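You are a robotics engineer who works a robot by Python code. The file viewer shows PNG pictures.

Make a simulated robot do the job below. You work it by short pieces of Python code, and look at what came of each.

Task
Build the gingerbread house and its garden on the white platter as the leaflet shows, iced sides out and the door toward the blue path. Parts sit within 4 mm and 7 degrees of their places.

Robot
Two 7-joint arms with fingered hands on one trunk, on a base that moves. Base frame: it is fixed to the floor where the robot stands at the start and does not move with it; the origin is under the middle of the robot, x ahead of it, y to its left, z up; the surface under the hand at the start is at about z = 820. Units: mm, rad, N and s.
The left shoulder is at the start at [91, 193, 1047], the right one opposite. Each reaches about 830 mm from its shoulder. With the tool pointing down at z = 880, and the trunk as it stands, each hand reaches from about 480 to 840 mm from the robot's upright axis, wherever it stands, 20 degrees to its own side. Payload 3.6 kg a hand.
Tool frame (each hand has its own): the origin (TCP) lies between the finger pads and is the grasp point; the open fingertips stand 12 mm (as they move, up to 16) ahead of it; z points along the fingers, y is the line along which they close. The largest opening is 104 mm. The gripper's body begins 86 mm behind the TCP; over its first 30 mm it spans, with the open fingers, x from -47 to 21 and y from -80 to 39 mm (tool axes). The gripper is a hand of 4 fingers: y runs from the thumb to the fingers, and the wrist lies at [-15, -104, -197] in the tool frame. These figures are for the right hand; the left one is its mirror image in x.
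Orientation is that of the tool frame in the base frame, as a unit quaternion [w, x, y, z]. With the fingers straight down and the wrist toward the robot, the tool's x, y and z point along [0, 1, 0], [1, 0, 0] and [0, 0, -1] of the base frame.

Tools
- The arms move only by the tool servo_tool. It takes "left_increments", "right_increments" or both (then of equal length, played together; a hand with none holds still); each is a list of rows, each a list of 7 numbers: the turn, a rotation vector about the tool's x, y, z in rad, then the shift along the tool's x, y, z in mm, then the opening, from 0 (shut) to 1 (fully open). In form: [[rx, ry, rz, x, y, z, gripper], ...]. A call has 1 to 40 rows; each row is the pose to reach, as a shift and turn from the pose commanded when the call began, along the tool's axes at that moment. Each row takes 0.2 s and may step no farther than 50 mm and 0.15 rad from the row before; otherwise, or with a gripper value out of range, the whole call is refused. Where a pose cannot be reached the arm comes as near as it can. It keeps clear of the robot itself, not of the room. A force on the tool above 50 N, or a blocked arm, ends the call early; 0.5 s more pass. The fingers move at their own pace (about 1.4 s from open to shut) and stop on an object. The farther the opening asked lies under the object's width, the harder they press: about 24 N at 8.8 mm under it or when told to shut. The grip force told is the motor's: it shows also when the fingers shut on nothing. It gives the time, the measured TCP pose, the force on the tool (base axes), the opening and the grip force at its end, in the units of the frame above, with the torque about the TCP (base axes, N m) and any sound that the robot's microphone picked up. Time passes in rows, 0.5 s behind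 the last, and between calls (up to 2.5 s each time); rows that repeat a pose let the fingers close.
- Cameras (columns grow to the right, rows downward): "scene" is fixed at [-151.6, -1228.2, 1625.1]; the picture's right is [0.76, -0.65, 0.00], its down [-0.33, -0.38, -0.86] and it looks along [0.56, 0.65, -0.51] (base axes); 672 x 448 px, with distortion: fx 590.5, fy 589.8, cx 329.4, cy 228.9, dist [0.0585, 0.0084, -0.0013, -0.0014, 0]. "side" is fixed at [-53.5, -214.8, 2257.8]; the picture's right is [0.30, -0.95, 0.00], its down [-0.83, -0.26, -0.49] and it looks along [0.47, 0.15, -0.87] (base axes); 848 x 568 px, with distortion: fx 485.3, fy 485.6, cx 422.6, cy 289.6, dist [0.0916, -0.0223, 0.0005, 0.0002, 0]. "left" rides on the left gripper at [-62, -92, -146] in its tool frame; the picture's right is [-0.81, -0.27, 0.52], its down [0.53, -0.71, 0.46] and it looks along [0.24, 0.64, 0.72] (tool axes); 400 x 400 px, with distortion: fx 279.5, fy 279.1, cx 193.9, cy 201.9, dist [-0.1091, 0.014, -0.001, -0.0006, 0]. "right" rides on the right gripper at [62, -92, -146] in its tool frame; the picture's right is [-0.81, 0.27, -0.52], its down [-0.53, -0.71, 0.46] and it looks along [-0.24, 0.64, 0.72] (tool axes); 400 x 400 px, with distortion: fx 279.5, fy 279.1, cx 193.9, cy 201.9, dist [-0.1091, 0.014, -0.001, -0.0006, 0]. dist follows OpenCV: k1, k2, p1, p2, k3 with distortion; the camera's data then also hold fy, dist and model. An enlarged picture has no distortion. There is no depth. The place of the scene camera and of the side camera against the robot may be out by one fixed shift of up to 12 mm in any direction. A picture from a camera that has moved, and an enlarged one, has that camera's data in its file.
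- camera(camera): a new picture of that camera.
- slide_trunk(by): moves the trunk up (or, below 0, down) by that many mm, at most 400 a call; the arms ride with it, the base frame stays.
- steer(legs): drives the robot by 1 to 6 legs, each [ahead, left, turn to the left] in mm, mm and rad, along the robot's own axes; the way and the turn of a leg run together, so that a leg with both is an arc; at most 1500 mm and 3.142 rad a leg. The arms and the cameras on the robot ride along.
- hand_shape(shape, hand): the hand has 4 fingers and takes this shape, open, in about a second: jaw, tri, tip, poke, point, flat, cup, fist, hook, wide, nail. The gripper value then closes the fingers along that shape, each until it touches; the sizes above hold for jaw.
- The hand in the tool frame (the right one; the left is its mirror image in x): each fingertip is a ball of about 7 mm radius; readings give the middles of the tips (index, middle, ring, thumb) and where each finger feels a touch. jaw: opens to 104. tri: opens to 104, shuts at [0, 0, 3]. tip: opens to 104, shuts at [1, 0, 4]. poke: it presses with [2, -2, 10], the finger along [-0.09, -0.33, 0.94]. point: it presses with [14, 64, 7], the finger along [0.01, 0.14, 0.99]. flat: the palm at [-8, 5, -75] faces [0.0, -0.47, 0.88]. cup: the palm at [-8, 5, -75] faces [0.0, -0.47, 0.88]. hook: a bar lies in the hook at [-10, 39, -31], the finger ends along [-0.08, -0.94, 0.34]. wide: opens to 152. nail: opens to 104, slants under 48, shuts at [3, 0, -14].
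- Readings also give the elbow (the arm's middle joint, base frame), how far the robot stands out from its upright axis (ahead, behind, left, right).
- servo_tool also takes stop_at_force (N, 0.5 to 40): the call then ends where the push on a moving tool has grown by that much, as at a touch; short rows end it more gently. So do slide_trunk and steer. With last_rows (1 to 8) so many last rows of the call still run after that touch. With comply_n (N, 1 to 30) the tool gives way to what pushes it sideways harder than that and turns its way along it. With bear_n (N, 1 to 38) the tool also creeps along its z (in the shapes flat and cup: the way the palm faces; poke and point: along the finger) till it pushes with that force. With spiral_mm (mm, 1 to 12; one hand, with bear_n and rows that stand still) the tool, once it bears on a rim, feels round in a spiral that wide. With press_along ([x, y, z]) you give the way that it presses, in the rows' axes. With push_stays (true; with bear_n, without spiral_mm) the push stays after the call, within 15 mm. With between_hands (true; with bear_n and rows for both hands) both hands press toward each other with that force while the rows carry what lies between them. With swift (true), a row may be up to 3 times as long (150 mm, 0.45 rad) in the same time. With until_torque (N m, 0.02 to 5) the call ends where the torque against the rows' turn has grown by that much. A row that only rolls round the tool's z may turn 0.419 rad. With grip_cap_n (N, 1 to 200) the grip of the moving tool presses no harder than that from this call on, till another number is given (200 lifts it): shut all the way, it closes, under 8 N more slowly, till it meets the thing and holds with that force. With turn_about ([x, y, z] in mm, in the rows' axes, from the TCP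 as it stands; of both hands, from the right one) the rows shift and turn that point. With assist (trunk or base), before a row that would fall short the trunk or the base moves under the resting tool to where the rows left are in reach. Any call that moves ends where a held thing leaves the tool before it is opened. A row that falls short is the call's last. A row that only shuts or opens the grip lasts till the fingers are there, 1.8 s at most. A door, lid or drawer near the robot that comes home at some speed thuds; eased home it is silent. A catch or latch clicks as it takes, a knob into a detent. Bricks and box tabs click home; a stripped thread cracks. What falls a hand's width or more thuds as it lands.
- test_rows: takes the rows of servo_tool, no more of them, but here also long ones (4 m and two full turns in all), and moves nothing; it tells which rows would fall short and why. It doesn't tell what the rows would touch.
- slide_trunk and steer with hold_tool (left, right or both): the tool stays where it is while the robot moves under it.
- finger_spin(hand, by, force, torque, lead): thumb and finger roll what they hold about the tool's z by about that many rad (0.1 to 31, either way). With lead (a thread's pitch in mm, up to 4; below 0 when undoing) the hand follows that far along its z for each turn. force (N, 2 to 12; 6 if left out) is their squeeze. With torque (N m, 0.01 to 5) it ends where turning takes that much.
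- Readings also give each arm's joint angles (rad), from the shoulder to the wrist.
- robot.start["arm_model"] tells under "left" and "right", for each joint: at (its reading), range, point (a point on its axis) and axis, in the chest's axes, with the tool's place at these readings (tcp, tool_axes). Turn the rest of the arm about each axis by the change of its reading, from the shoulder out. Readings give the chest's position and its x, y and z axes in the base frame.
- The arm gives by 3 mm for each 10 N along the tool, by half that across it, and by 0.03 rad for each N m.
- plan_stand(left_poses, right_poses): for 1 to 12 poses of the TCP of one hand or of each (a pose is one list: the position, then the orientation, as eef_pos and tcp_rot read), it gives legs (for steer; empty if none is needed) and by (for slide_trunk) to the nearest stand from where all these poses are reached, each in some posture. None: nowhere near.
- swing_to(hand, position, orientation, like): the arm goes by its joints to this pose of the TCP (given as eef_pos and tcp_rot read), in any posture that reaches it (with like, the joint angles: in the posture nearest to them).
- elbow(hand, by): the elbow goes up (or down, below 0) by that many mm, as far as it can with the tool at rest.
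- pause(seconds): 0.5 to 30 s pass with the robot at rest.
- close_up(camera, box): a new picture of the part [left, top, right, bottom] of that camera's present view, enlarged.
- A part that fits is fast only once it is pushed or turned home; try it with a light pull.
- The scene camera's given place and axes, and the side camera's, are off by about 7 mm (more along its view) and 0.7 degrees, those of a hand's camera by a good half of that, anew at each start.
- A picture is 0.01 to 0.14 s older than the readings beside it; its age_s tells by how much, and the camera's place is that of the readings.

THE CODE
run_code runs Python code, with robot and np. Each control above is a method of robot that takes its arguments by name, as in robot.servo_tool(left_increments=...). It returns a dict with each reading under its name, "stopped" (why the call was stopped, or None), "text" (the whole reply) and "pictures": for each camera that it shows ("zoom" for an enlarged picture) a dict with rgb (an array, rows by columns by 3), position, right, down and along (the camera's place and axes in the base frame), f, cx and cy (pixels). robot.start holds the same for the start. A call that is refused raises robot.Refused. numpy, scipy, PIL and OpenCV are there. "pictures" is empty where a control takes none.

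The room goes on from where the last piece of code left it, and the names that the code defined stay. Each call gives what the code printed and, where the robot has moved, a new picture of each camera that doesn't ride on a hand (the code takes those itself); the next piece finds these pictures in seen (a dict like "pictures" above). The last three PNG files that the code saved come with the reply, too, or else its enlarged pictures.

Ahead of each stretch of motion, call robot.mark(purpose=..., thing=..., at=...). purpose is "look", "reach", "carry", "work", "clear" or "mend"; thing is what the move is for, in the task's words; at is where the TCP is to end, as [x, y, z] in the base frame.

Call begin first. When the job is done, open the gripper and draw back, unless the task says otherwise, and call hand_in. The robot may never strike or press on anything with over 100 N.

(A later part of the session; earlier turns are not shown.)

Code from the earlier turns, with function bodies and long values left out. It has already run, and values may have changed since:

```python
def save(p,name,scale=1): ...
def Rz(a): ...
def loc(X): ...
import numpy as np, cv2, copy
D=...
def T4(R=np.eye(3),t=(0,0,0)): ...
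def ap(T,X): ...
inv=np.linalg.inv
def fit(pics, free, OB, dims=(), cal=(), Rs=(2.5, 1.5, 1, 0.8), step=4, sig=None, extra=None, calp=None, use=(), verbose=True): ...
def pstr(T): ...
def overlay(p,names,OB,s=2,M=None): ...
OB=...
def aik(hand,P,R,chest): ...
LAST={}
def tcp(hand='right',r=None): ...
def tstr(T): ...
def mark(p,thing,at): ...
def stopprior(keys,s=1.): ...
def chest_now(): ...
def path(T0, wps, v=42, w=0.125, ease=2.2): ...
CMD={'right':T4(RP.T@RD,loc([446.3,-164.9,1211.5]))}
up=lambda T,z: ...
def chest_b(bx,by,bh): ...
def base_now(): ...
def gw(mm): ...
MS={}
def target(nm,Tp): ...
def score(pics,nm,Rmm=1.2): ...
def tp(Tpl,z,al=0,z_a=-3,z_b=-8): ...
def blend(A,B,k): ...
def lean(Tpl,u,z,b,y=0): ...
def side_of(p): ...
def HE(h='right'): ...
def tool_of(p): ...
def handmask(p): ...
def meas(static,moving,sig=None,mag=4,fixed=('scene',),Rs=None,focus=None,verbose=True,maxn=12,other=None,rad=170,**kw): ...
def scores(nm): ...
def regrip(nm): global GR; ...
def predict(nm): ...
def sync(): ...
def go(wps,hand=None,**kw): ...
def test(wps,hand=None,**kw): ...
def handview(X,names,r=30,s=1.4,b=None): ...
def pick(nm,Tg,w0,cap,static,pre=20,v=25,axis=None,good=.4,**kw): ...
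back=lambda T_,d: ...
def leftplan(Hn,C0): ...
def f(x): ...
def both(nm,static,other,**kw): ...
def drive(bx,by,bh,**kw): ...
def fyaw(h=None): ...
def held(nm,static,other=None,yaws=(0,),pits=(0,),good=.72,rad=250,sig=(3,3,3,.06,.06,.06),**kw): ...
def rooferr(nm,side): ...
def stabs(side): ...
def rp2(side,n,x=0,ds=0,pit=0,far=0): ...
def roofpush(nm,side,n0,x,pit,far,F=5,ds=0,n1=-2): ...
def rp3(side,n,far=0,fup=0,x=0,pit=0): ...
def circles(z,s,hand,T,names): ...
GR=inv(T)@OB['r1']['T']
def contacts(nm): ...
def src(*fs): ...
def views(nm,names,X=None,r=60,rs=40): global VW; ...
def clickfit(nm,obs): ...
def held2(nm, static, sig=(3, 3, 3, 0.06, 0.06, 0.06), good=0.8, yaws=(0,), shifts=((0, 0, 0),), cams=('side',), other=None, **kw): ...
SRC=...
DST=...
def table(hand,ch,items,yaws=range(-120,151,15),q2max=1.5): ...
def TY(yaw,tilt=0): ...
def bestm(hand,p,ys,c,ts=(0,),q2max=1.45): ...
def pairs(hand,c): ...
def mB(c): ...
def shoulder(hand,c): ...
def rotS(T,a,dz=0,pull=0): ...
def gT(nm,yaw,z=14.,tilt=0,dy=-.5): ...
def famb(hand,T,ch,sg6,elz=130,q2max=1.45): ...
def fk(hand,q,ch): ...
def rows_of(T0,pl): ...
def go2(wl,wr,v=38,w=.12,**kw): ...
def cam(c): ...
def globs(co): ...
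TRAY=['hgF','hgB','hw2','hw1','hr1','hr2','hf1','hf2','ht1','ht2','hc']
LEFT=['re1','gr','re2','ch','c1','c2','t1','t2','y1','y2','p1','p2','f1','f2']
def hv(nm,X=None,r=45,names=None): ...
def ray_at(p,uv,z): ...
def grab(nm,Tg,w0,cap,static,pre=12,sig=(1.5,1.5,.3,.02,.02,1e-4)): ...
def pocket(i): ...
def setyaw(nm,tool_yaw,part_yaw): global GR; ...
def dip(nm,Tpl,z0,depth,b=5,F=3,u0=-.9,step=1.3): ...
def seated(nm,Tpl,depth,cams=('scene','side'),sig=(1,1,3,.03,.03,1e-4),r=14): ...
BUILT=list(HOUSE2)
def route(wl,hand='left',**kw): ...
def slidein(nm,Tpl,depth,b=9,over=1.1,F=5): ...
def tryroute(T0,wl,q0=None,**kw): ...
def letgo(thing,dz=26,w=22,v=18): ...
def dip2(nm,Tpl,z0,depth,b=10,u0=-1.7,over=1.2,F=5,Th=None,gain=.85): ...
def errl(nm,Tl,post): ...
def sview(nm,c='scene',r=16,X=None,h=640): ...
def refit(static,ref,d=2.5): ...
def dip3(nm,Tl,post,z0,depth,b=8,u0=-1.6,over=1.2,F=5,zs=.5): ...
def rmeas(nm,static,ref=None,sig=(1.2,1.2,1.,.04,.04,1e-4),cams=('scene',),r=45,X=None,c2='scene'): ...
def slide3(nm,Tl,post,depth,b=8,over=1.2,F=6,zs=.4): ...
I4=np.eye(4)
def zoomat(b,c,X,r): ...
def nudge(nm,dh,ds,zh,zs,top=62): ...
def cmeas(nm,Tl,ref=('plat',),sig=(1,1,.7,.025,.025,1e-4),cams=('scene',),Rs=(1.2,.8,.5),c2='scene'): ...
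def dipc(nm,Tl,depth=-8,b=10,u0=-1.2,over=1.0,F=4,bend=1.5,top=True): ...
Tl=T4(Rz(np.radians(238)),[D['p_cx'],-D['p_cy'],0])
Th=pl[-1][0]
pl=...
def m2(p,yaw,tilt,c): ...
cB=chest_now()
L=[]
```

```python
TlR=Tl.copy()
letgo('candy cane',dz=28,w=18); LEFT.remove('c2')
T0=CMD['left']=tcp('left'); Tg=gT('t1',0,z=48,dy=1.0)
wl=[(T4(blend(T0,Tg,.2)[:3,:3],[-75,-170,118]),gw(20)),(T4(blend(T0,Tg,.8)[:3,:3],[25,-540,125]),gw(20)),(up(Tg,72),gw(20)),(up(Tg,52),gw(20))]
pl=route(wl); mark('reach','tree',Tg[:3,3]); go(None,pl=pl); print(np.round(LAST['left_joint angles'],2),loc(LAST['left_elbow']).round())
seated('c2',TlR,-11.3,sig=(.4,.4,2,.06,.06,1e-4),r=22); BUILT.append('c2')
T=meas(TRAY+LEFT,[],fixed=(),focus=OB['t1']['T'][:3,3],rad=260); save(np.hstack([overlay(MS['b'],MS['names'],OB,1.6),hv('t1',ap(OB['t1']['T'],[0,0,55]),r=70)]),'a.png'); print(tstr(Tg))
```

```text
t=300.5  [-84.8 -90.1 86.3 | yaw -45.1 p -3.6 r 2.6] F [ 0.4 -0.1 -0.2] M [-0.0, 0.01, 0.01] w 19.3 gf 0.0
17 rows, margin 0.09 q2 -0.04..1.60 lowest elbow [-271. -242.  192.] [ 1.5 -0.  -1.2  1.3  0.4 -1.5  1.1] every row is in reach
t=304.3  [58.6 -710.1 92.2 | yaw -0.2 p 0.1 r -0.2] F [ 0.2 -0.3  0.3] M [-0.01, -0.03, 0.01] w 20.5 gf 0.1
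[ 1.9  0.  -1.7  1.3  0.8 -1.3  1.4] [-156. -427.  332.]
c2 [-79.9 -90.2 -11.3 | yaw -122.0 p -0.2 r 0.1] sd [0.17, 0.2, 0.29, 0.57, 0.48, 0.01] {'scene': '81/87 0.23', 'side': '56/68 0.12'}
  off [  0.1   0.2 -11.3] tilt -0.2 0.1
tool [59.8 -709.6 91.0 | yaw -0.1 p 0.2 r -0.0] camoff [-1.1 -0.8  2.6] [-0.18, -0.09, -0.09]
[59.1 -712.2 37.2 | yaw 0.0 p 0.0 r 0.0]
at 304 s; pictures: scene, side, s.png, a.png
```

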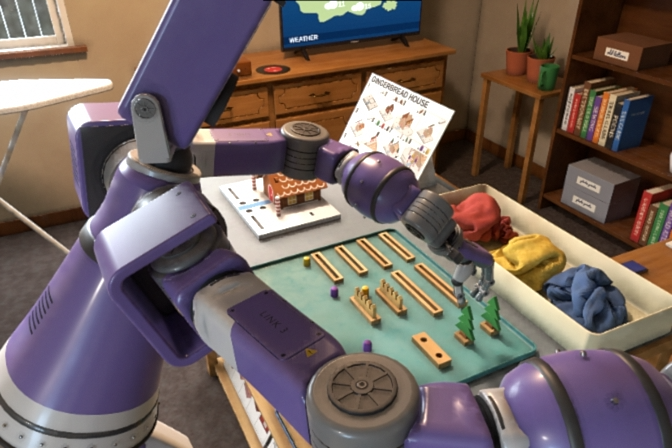

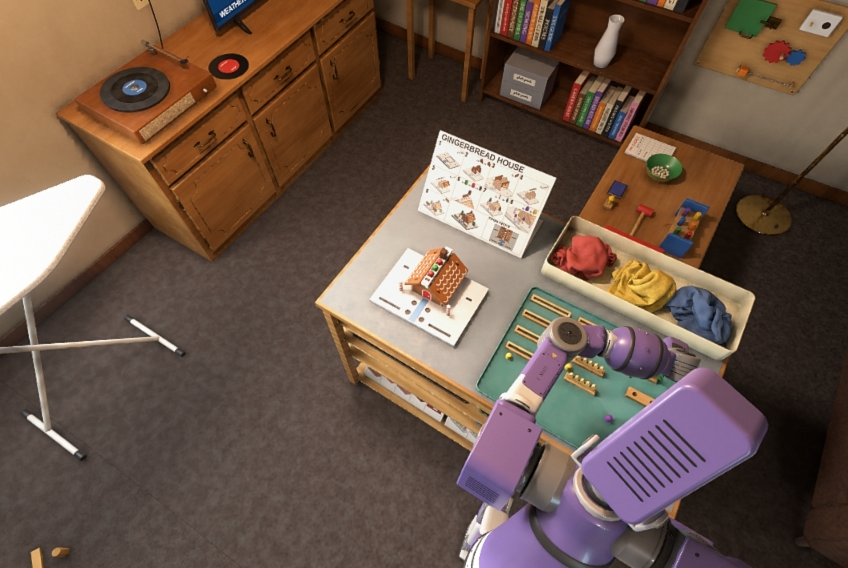

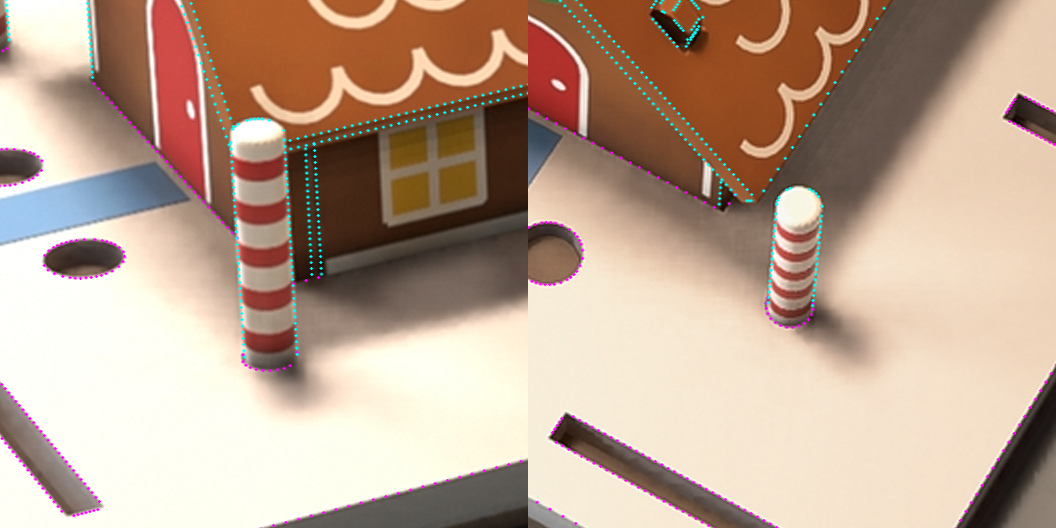

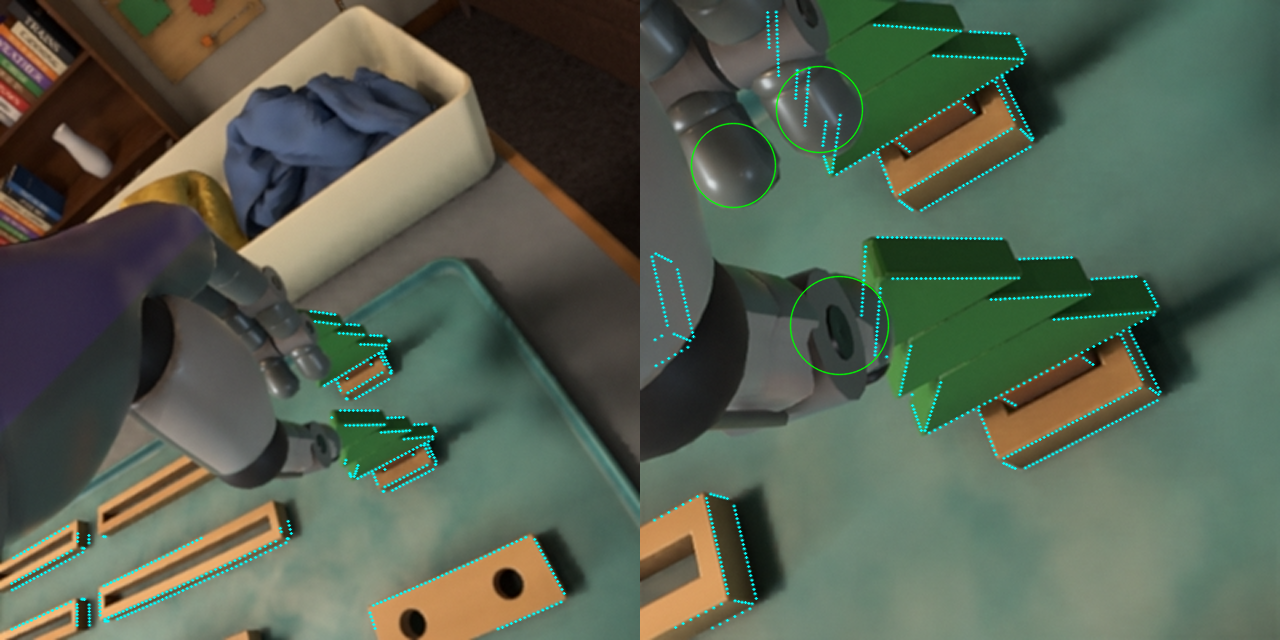

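```python
CMD['left']=blend(up(Tg,52),MS['T'],.85)
grab('t1',Tg,20,14,TRAY+LEFT,pre=42,sig=(.7,1,.3,.04,.03,.06))
save(np.hstack([hv('t1',ap(OB['t1']['T'],[0,0,35]),r=55),sview('t1',r=24)]),'a.png')
```

```text
t=307.7  [58.3 -715.9 36.7 | yaw -0.2 p 0.1 r -0.1] F [ 0.1 -0.2  0.4] M [0.03, -0.01, -0.03] w 5.1 gf 14.3
  tips [[-7.9, 9.0, 3.1], [8.2, 8.5, 4.0], [25.1, -6.9, -61.0], [0.0, -9.1, 2.6]] [[-8.1, 3.7, 3.5], [8.1, 3.2, 4.0], None, [0.0, -3.8, 1.9]]
t1 [58.5 -711.6 -14.4 | yaw 3.0 p 0.9 r 1.0] {'h': 0.52} moved [0.4 0.6 0.1] tool [59.6 -716.0 36.1 | yaw -0.2 p 0.2 r -0.0] in tool [4.5 -0.9 50.4 | yaw 86.7 p -0.7 r -179.0]
  touch in part [[3.3, -12.0, 47.2], [3.8, 4.2, 46.4], [-3.7, -3.5, 48.5]]
  tips in part [[8.6, -12.1, 47.6], [9.1, 4.0, 46.5], [-9.0, -3.2, 47.8]]
at 308 s; pictures: scene, side, a.png
```

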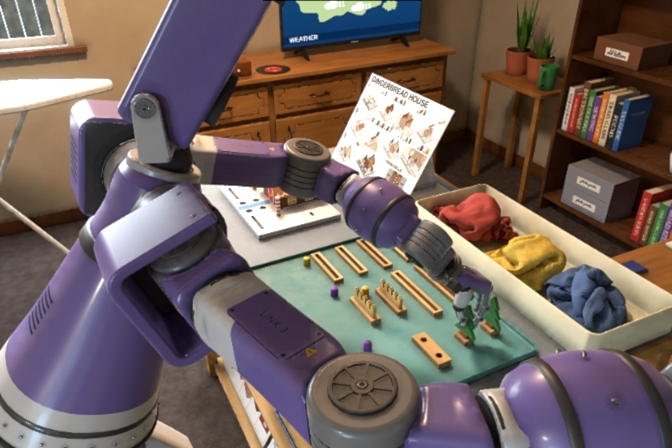

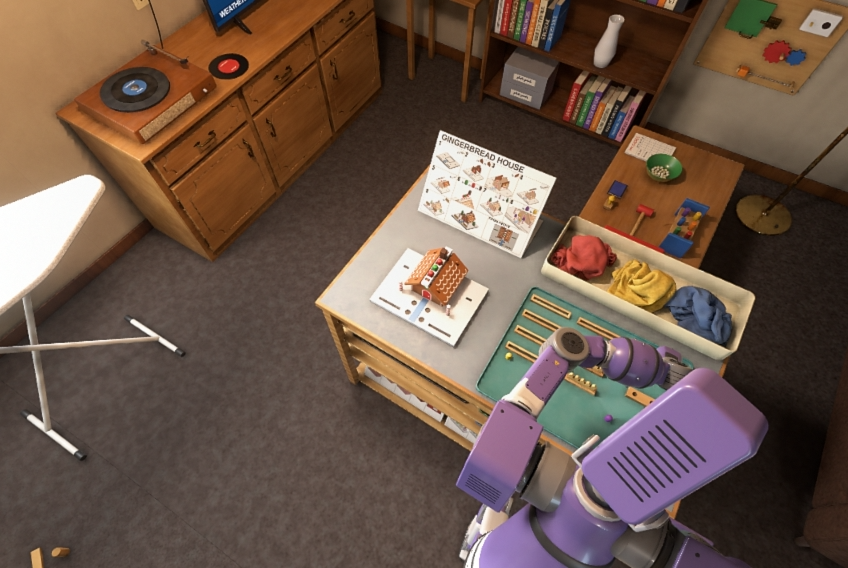

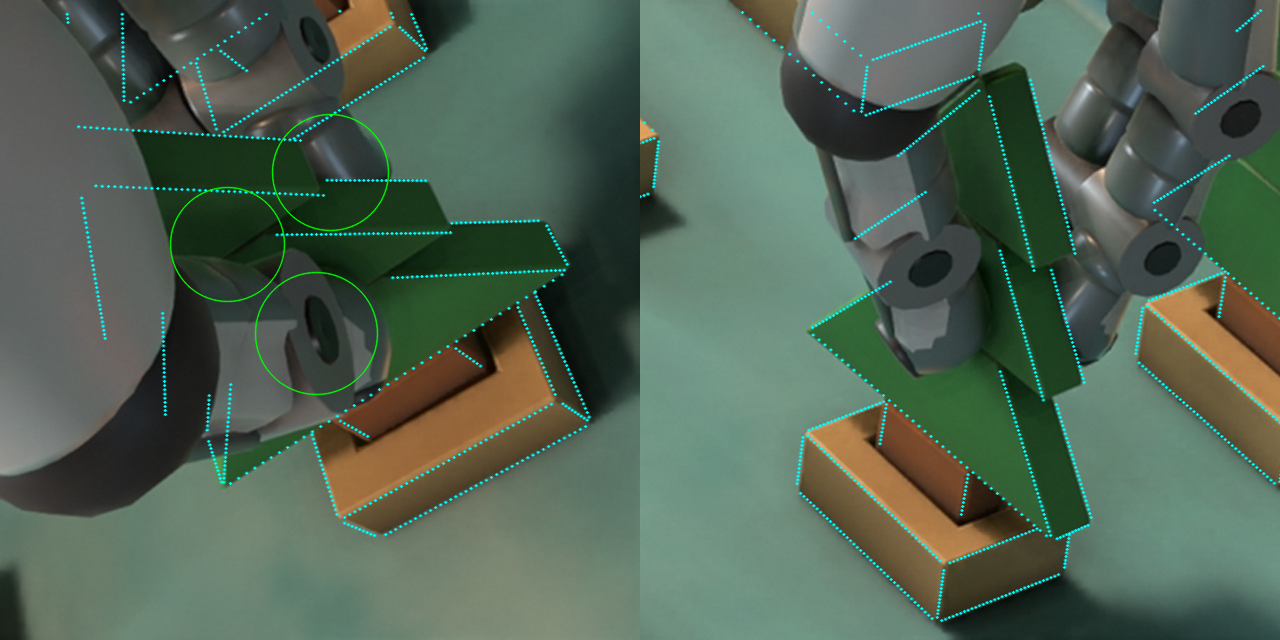

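```python
Tl=T4(Rz(np.pi),[D['p_tx'],-D['p_ty'],0]); POST=T4(Rz(np.pi),[0,0,0])
Th=target('t1',lean(Tl,-1.2,12,8)@POST); T0=CMD['left']; print(tstr(Th))
wl=[(up(T0,20),0),(up(T0,42),0),(T4(blend(T0,Th,.4)[:3,:3],[42,-500,105]),0),(T4(blend(T0,Th,.9)[:3,:3],[5,-190,98]),0),(up(Th,14),0),(Th,0)]
pl=route(wl)
mark('carry','tree',target('t1',tp(Tl@POST,-11.3))[:3,3]); go(None,pl=path(T0,[(up(T0,18),0)],v=9)[:-1]+path(up(T0,18),wl[1:])); print(np.round(LAST['left_joint angles'],2),loc(LAST['left_elbow']).round())
def pmeas(nm,Tl,post,ref=('plat',),sig=(2,2,1,.05,.04,.08),cams=('scene','side'),yaws=(0,),Rs=(2.5,1.5,1,.7),r=50,zc=12,rs=16):
    predict(nm); static=[s for s in BUILT if s!=nm]; meas(static,[nm],fixed=cams,rad=200,verbose=False)
    s=[score(MS['H'],n) for n in ref]; print('  ref',np.round(s,2).tolist())
    if s[0]<.45: refit(static,ref)
    T=MS['T']; P0=T@GR; out=[]
    for yw in yaws:
        OB[nm]['T']=T@T4(Rz(np.radians(yw)),[0,0,0])@GR; fit(MS['H']+MS['F'],{nm:list(sig)},OB,Rs=Rs,verbose=False,step=4); s=scores(nm); out.append((sum(s.values())+s['h'],OB[nm]['T'].copy(),s))
    _,OB[nm]['T'],s=max(out,key=lambda o:o[0]); d=inv(P0)@OB[nm]['T']
    print(nm,s,'slip',pstr(d),'tool',tstr(T)); regrip(nm); X=Tl[:3,3]+[0,0,zc]
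    save(np.hstack([hv(nm,X,r=r),sview(nm,'scene',X=X,r=rs)]),'a.png'); return errl(nm,Tl,post)
pmeas('t1',Tl,POST,yaws=(0,4,-4),zc=25,rs=20); contacts('t1')
```

```text
[-0.8 -125.7 62.0 | yaw -3.3 p -8.7 r -0.5]
17 rows, margin 0.39 q2 -0.01..1.46 lowest elbow [-160. -441.  305.] [ 1.4  1.4 -1.3  1.5  1.4 -0.4  0.1] every row is in reach
t=311.9  [-2.1 -123.2 63.3 | yaw -3.1 p -8.9 r -0.5] F [-1.2 -0.7 -0.9] M [0.03, 0.05, 0.01] w 4.5 gf 13.9
[ 1.8  1.4 -1.8  1.5  1.5 -0.4  0.1] [-398. -106.  355.]
  ref [0.26]
[0.26, 0.26, 0.09, 0.26, 0.26, 0.26, 0.25, 0.25]
tool [-1.7 -123.5 63.2 | yaw -3.1 p -8.8 r -0.5] camoff [-0.9  0.1  0.7] [-0.07, 0.07, 0.05]
t1 {'h': 0.56, 'sc': 0.7, 'si': 0.57} slip [-1.3 -0.8 0.3 | yaw -1.2 p 1.3 r -0.5] tool [-1.7 -123.5 63.2 | yaw -3.1 p -8.8 r -0.5]
  lean frame: u,v,z [ 1.  -1.4 13.3] yaw -1.0 lean 6.8 side 0.4
  touch in part [[3.9, -12.6, 47.8], [4.7, 5.1, 47.8], [-3.8, -3.2, 47.3]]
at 312 s; pictures: scene, side, a.png
```

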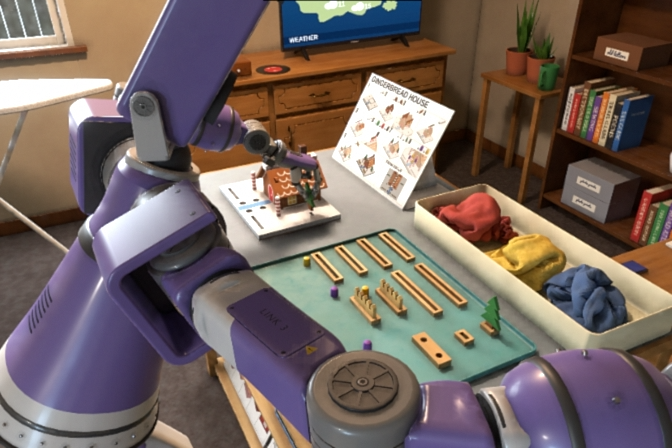

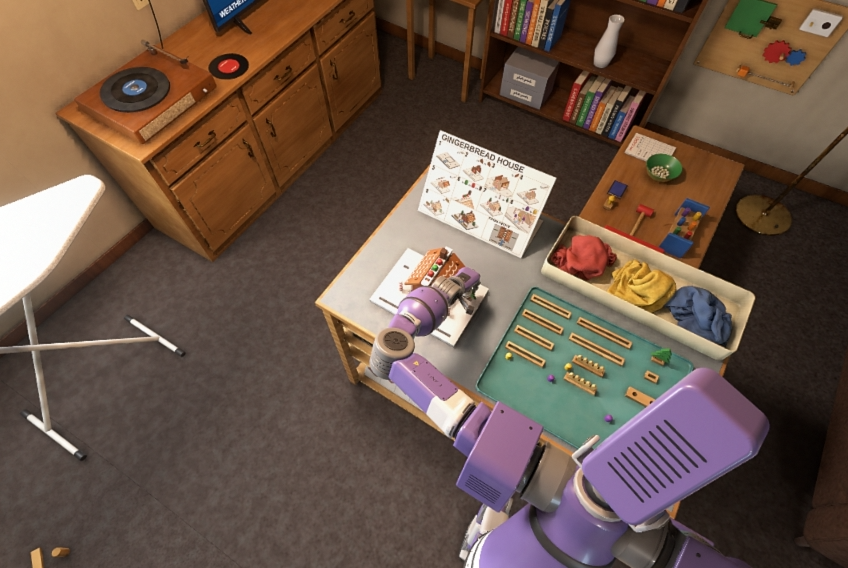

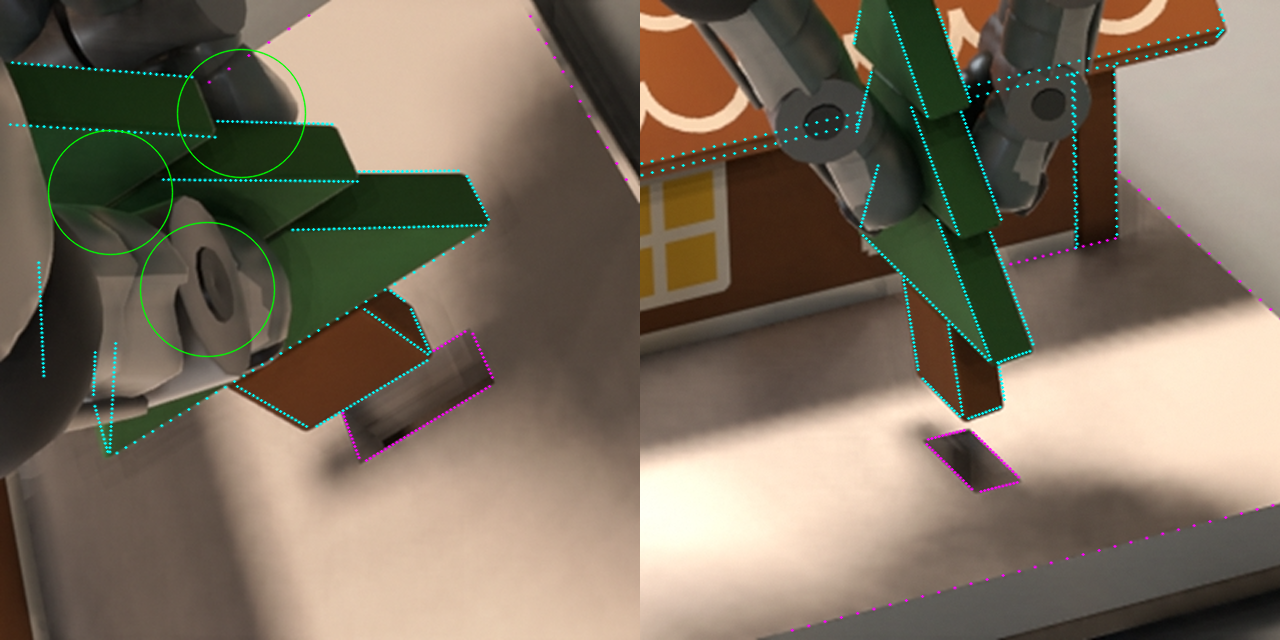

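```python
def near(nm,Tl,post,Th,z0,b=10,u=-1.2,z1=3.4,gain=.7):
    CMD['left']=blend(Th,MS['T'],gain); zs=list(np.arange(z0-2,z1+1.2,-2.8))+[z1+.4,z1]
    pl=[(target(nm,lean(Tl,u,z,b)@post),0) for z in zs]; go(None,pl=pl); return pl[-1][0]
Th=near('t1',Tl,POST,Th,13.3); pmeas('t1',Tl,POST,zc=18,rs=16,r=42,ref=('plat',))
```

```text
t=313.0  [-4.8 -126.5 52.0 | yaw -2.1 p -11.8 r -0.0] F [ 0.4  0.5 -0.3] M [0.01, -0.01, 0.01] w 4.5 gf 13.7
  ref [0.17]
[0.16, 0.17, 0.02, 0.16, 0.17, 0.18, 0.17, 0.16]
tool [-4.6 -126.5 52.5 | yaw -2.2 p -12.3 r 0.1] camoff [-1.4  2.1 -0.6] [0.4, -0.24, -0.04]
t1 {'h': 0.55, 'sc': 0.61, 'si': 0.54} slip [-0.9 -0.5 0.4 | yaw -0.1 p 1.0 r -1.0] tool [-4.6 -126.5 52.5 | yaw -2.2 p -12.3 r 0.1]
  lean frame: u,v,z [1.8 1.6 3.3] yaw -0.1 lean 9.3 side 0.9
at 313 s; pictures: scene, side, a.png
```

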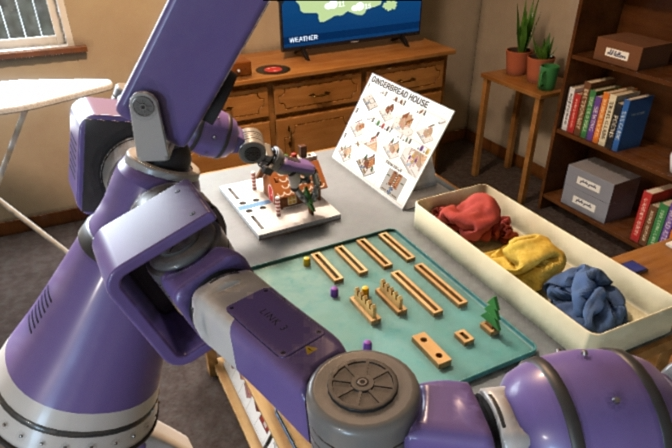

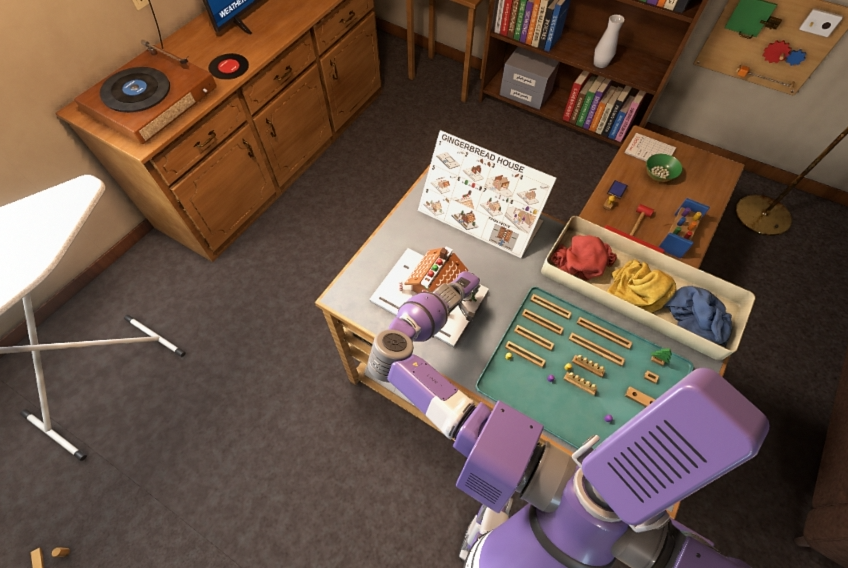

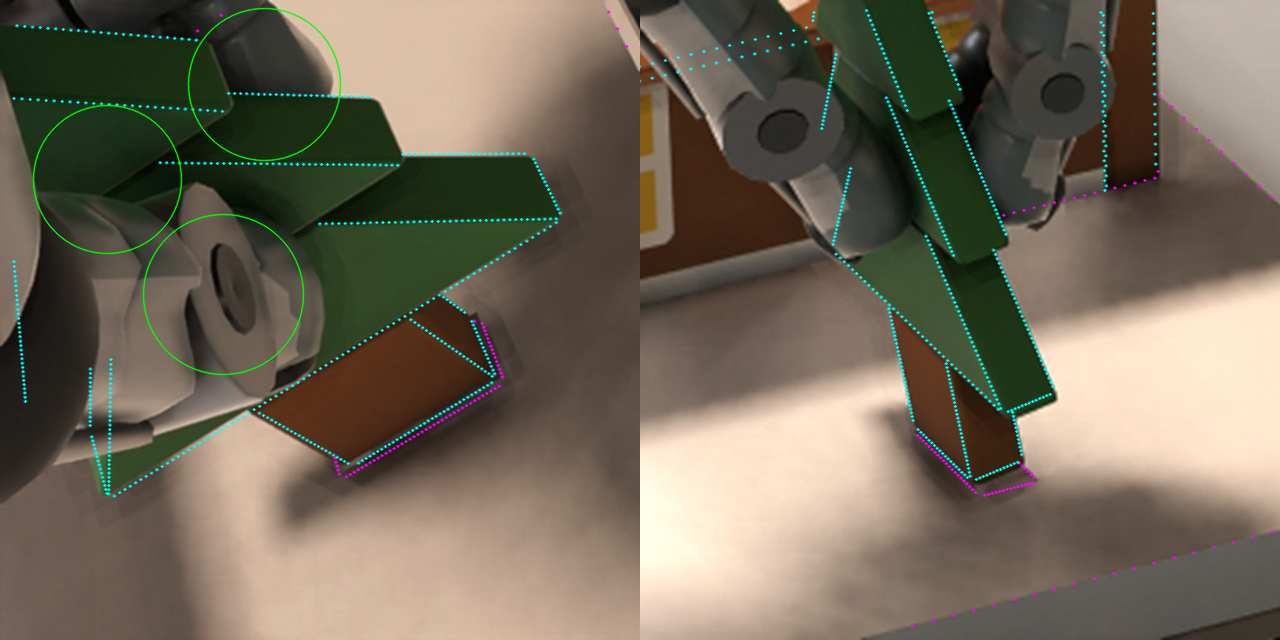

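```python
def joint(nm,Tl,post,sig=(2,2,1,.04,.04,.06),Rs=(2,1.2,.8),r=42,zc=18,rs=16):
    key=MS['key']; static=[s for s in MS['names'] if s!=nm]
    fit(MS['H']+MS['F'],{nm:list(sig)},OB,cal=[key],calp=stopprior([key],2),use=static,Rs=Rs,step=4)
    MS['T']=tool_of(MS['b']); G0=GR.copy(); regrip(nm); print(scores(nm),'tool',tstr(MS['T']),'slip',pstr(inv(G0)@GR)); X=Tl[:3,3]+[0,0,zc]
    save(np.hstack([hv(nm,X,r=r),sview(nm,'scene',X=X,r=rs),sview(nm,'side',X=X,r=rs)]),'a.png'); return errl(nm,Tl,post)
joint('t1',Tl,POST); print(tstr(Th))
save(overlay(MS['b'],MS['names'],OB,2),'b.png')
```

```text
t1 [3.3 -123.5 3.0 | yaw -0.2 p -9.2 r -1.0] sd [0.17, 0.14, 0.28, 0.24, 0.19, 0.31] {'left110': '342/372 0.14', 'scene': '133/141 0.13', 'side': '50/59 0.11'}
plat [-0.0 -0.0 0.0 | yaw -0.0 p 0.0 r 0.0] sd [] {'left110': '29/152 0.06', 'scene': '207/265 0.06', 'side': '180/436 0.05'}
gF [-60.1 0.3 -11.5 | yaw -0.3 p 0.5 r -0.1] sd [] {'left110': '168/232 0.29', 'scene': '54/81 0.26', 'side': '34/59 0.22'}
gB [59.9 0.2 -11.8 | yaw -180.0 p -0.3 r 0.3] sd [] {'scene': '9/9 0.38', 'side': '37/44 0.57'}
w1 [0.2 55.4 -11.8 | yaw -89.4 p -0.3 r -0.1] sd [] {}
w2 [0.0 -57.1 -11.9 | yaw 90.3 p 0.7 r 0.3] sd [] {'left110': '30/34 0.58', 'scene': '21/21 0.68'}
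rd [-0.8 0.4 102.3 | yaw 89.8 p -0.5 r 0.1] sd [] {'scene': '7/54 0.77', 'side': '192/265 0.53'}
r1 [-0.9 -74.9 43.9 | yaw 90.0 p 45.4 r 0.1] sd [] {'left110': '149/179 0.11', 'scene': '168/192 0.19', 'side': '175/231 0.38'}
r2 [-0.6 75.7 43.8 | yaw -90.0 p 45.1 r -0.0] sd [] {'scene': '44/57 0.34', 'side': '150/162 0.25'}
re1 [-39.3 0.8 109.0 | yaw 45.0 p 0.6 r 0.3] sd [] {'side': '29/29 0.47'}
gr [-13.1 0.3 109.0 | yaw 45.0 p 0.3 r 0.2] sd [] {'side': '34/34 0.49'}
re2 [12.3 -0.1 109.0 | yaw 45.0 p 0.1 r 0.5] sd [] {'side': '33/33 0.31'}
ch [38.3 0.3 109.8 | yaw 178.7 p -1.3 r 0.9] sd [] {'side': '56/56 0.20'}
c1 [-80.0 90.3 -11.2 | yaw 160.0 p 0.1 r -0.7] sd [] {'scene': '28/29 0.20', 'side': '18/18 0.21'}
c2 [-79.9 -90.2 -11.3 | yaw -122.0 p -0.2 r 0.1] sd [] {'left110': '90/106 0.05', 'scene': '61/66 0.24', 'side': '2/34 0.22'}
{'h': 0.55, 'sc': 0.63, 'si': 0.56} tool [-4.5 -126.4 52.2 | yaw -2.2 p -12.3 r 0.1] slip [0.0 -0.0 0.0 | yaw -0.1 p 0.1 r -0.1]
  lean frame: u,v,z [1.7 1.4 3. ] yaw -0.2 lean 9.2 side 1.0
[-2.3 -125.3 52.9 | yaw -2.2 p -12.0 r 0.0]
at 313 s; pictures: a.png, b.png
```

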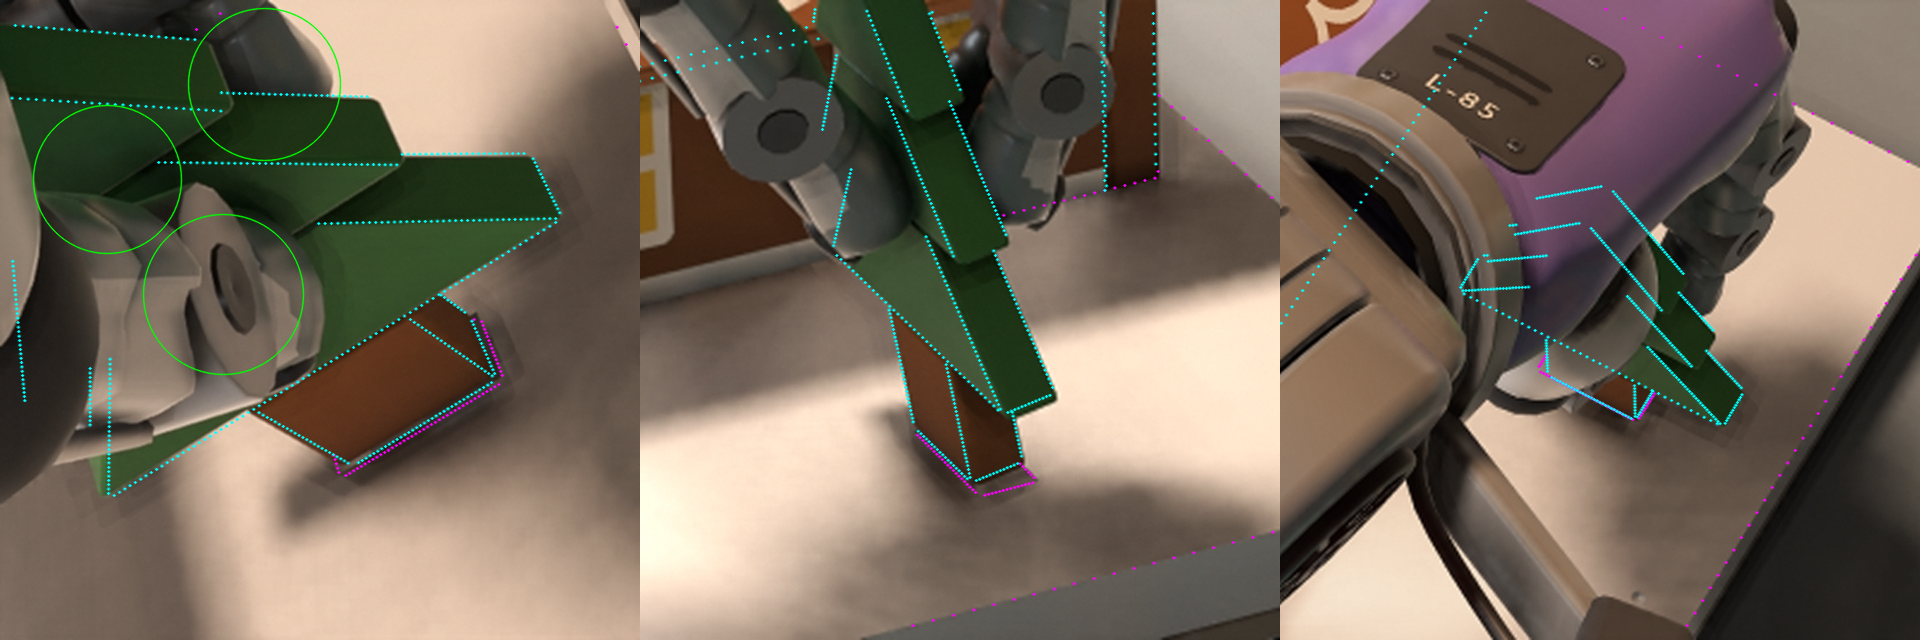

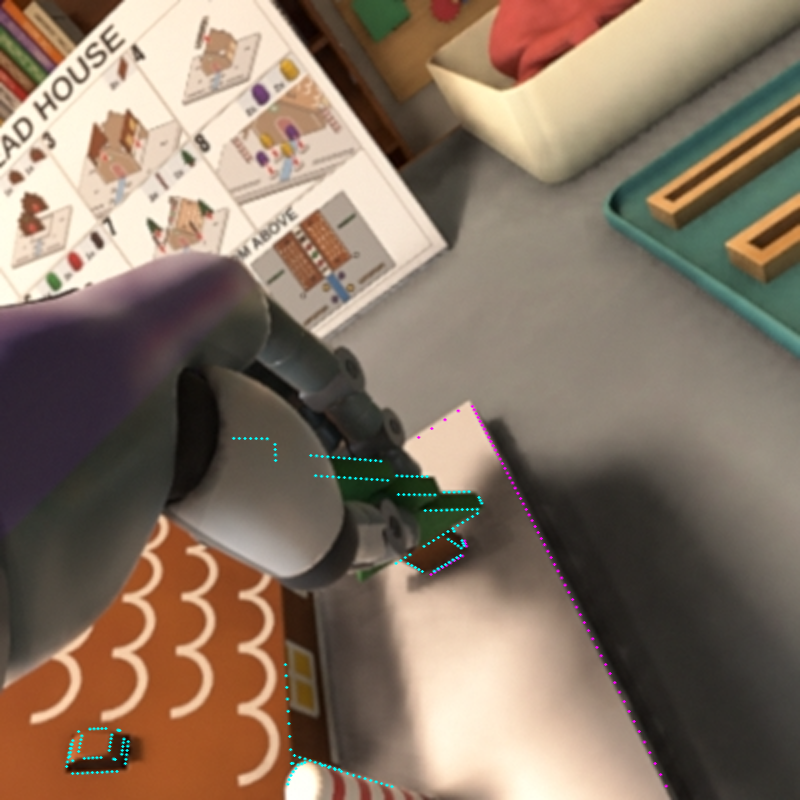

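```python
CMD['left']=blend(Th,MS['T'],.72)
pl=[(target('t1',lean(Tl,u,z,9.5)@POST),0) for u,z in((-1.2,3.1),(-1.2,2.5),(-1.2,1.4),(-1.2,.4),(-1,-.6),(-.7,-1.6),(-.5,-2.6))]
r=go(None,pl=pl,stop_at_force=2.5); sync(); Th=pl[-1][0]
pmeas('t1',Tl,POST,zc=18,rs=16,r=42,ref=('c2',))
```

```text
t=314.6 STOP:stopped in row 5 ( force [-1.8 -126.0 49.3 | yaw -1.7 p -12.2 r 0.9] F [-0.2  0.1  0.5] M [0.0, 0.03, 0.04] w 4.5 gf 13.8
  ref [0.71]
t1 {'h': 0.47, 'sc': 0.67, 'si': 0.49} slip [1.2 0.7 -0.5 | yaw 0.3 p -1.5 r 1.1] tool [-2.8 -127.1 49.6 | yaw -1.7 p -12.2 r 1.0]
  lean frame: u,v,z [-1.2  0.6  0.2] yaw 0.7 lean 10.7 side -1.0
at 315 s; pictures: scene, side, a.png
```

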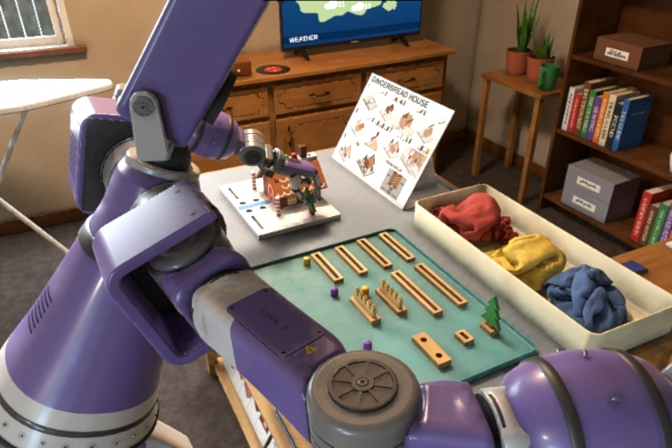

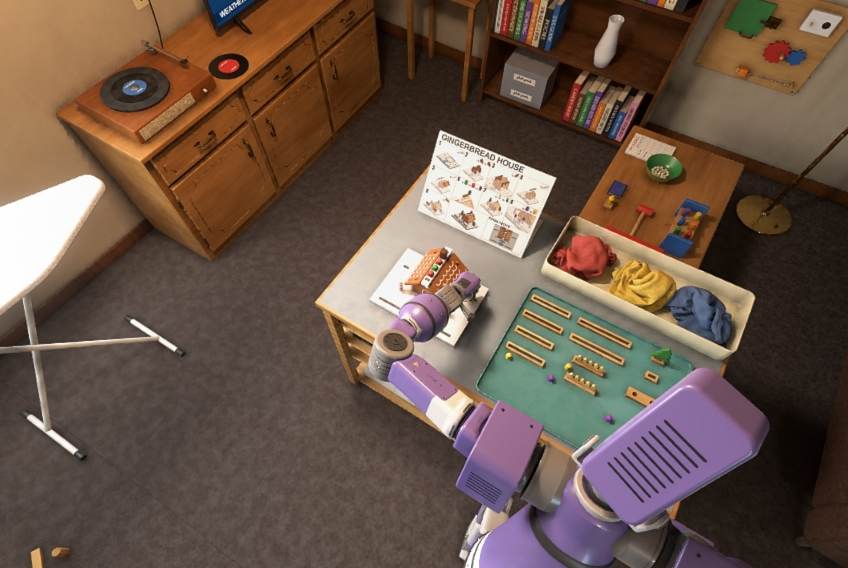

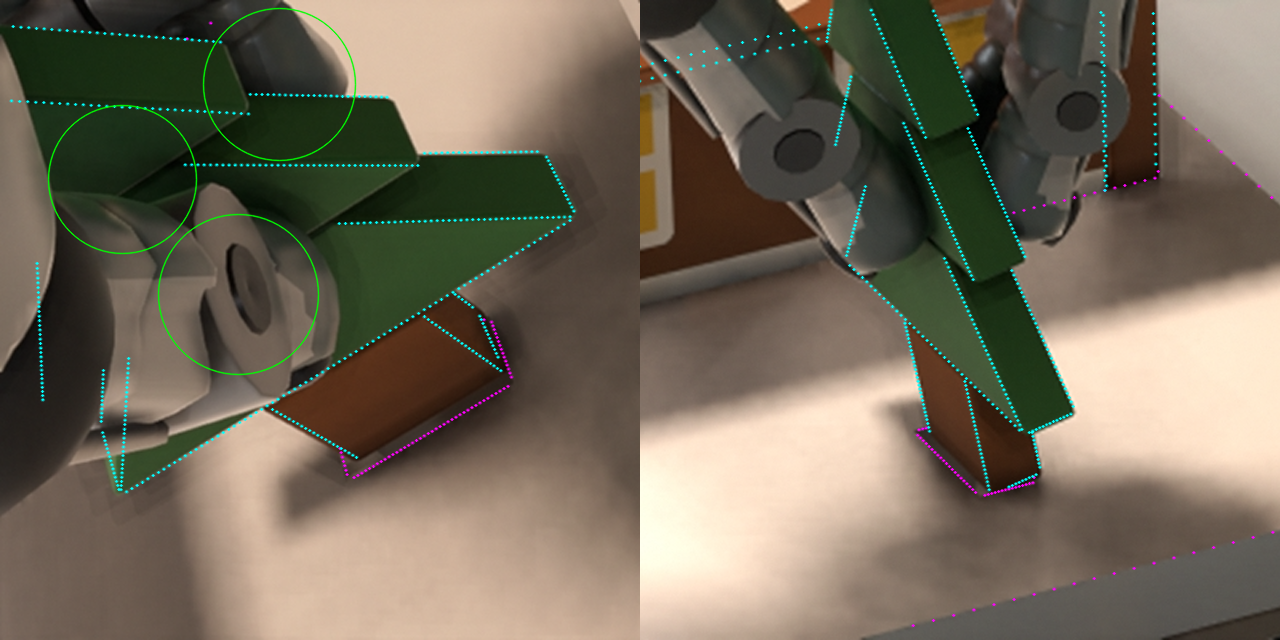

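```python
def slidep(nm,Tl,post,b=10,over=1.1,depth=-12,F=6):
    e=(inv(Tl)@OB[nm]['T'])[:3,3]; z0=min(e[2],.4); us=np.linspace(e[0],over,4)[1:]
    pl=[(u,z0+dz,b) for u,dz in zip(us,(-.2,-.6,-1.1))]; z=z0-1.1
    pl+=[(over*.8,z-1.1,b*.85),(over*.4,z-2.3,b*.65),(0,z-3.7,b*.45),(0,z-5.3,b*.25),(0,z-7,b*.08)]; z-=7
    pl+=[(0,zz,0) for zz in list(np.arange(z-1.8,depth+.5,-1.8))+[depth]]
    r=go(None,pl=[(target(nm,lean(Tl,u,z,bb)@post),0) for u,z,bb in pl],stop_at_force=F); sync(); return r
slidep('t1',Tl,POST); pmeas('t1',Tl,POST,zc=18,rs=16,r=42,ref=('c2',))
```

```text
t=317.2  [4.5 -125.0 38.1 | yaw -2.3 p -2.1 r -0.4] F [-0.2  0.3  3.2] M [-0.02, 0.01, -0.04] w 4.6 gf 13.7
  ref [0.06]
[0.07, 0.0, 0.02, 0.02, 0.0, 0.02, 0.0, 0.02]
tool [4.1 -125.4 40.2 | yaw -2.3 p -2.0 r -0.7] camoff [-0.9 -0.8 -1.7] [0.01, 0.06, -0.06]
t1 {'h': 0.45, 'sc': 0.51, 'si': 0.09} slip [0.4 1.5 -2.1 | yaw 1.4 p 1.3 r 0.9] tool [4.1 -125.4 40.2 | yaw -2.3 p -2.0 r -0.7]
  lean frame: u,v,z [  0.3  -1.4 -12.2] yaw 1.3 lean -1.0 side -0.6
at 317 s; pictures: scene, side, a.png
```

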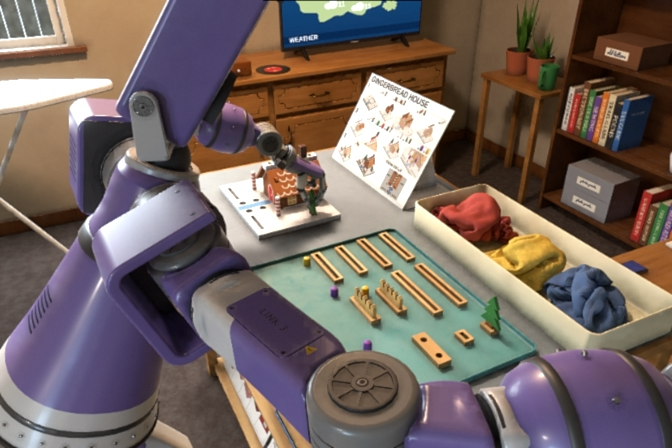

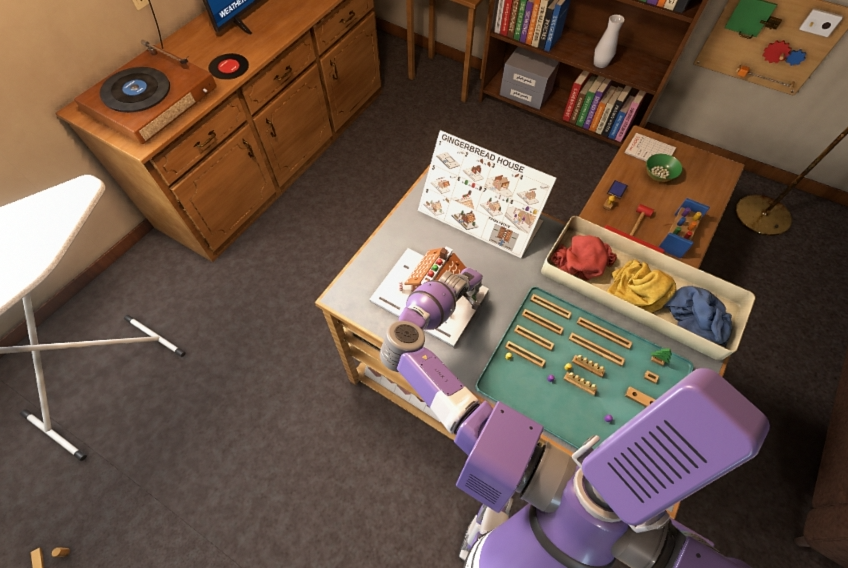

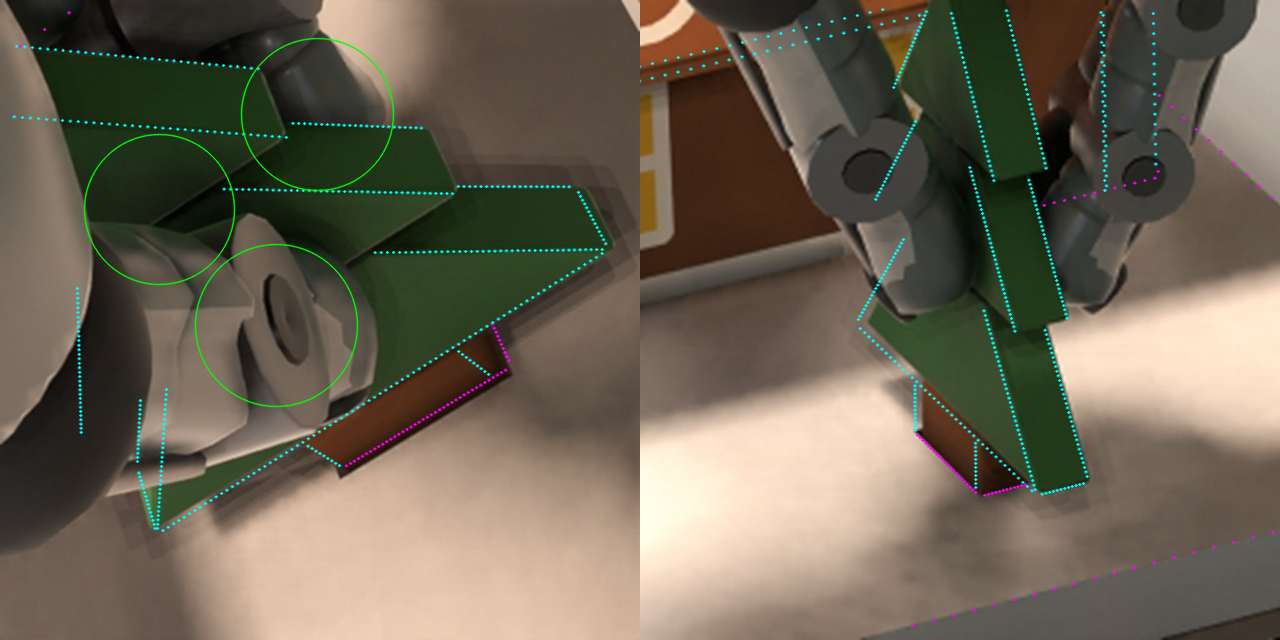

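```python
TplT=Tl@POST; CMD['left']=tcp('left')
letgo('tree',dz=56,w=20,v=22); LEFT.remove('t1')
T0=CMD['left']=tcp('left'); Tg=gT('t2',0,z=48,dy=1.0)
wl=[(T4(blend(T0,Tg,.3)[:3,:3],[30,-210,118]),gw(20)),(T4(blend(T0,Tg,.8)[:3,:3],[100,-560,122]),gw(20)),(up(Tg,70),gw(20)),(up(Tg,52),gw(20))]
pl=route(wl); mark('reach','tree',Tg[:3,3]); go(None,pl=pl); Th=pl[-1][0]; print(np.round(LAST['left_joint angles'],2),loc(LAST['left_elbow']).round())
seated('t1',TplT,-11.3,sig=(.5,1,1.5,.05,.05,.04),r=26); BUILT.append('t1')
T=meas(TRAY+LEFT,[],fixed=(),focus=OB['t2']['T'][:3,3],rad=260); save(np.hstack([overlay(MS['b'],MS['names'],OB,1.6),hv('t2',ap(OB['t2']['T'],[0,0,55]),r=70)]),'a.png'); print(tstr(Tg))
```

```text
t=319.5  [3.2 -122.2 94.8 | yaw -2.4 p -2.0 r -0.5] F [0.1 0.3 0. ] M [-0.04, 0.0, 0.04] w 20.4 gf 0.1
16 rows, margin 0.28 q2 -0.12..1.40 lowest elbow [-160. -476.  334.] [ 1.9 -0.1 -1.7  0.9  0.9 -1.1  1.2] every row is in reach
t=323.2  [126.8 -714.1 86.3 | yaw -0.0 p 0.2 r -0.0] F [ 0.5  0.3 -0.3] M [-0.04, 0.02, -0.02] w 20.4 gf 0.1
[ 1.8 -0.1 -1.6  0.8  0.9 -1.1  1.1] [-165. -480.  325.]
t1 [5.3 -121.6 -11.5 | yaw 0.1 p 0.2 r -0.1] sd [0.12, 0.18, 0.24, 0.28, 0.18, 0.29] {'scene': '226/278 0.13', 'side': '223/224 0.11'}
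  off [  0.3   0.4 -11.5] tilt 0.2 -0.1
tool [125.3 -714.7 86.3 | yaw -0.1 p 0.2 r -0.1] camoff [-0.8 -1.5  0.1] [0.05, -0.02, 0.0]
[124.0 -712.3 37.2 | yaw 0.0 p 0.0 r 0.0]
at 323 s; pictures: scene, side, s.png, a.png
```

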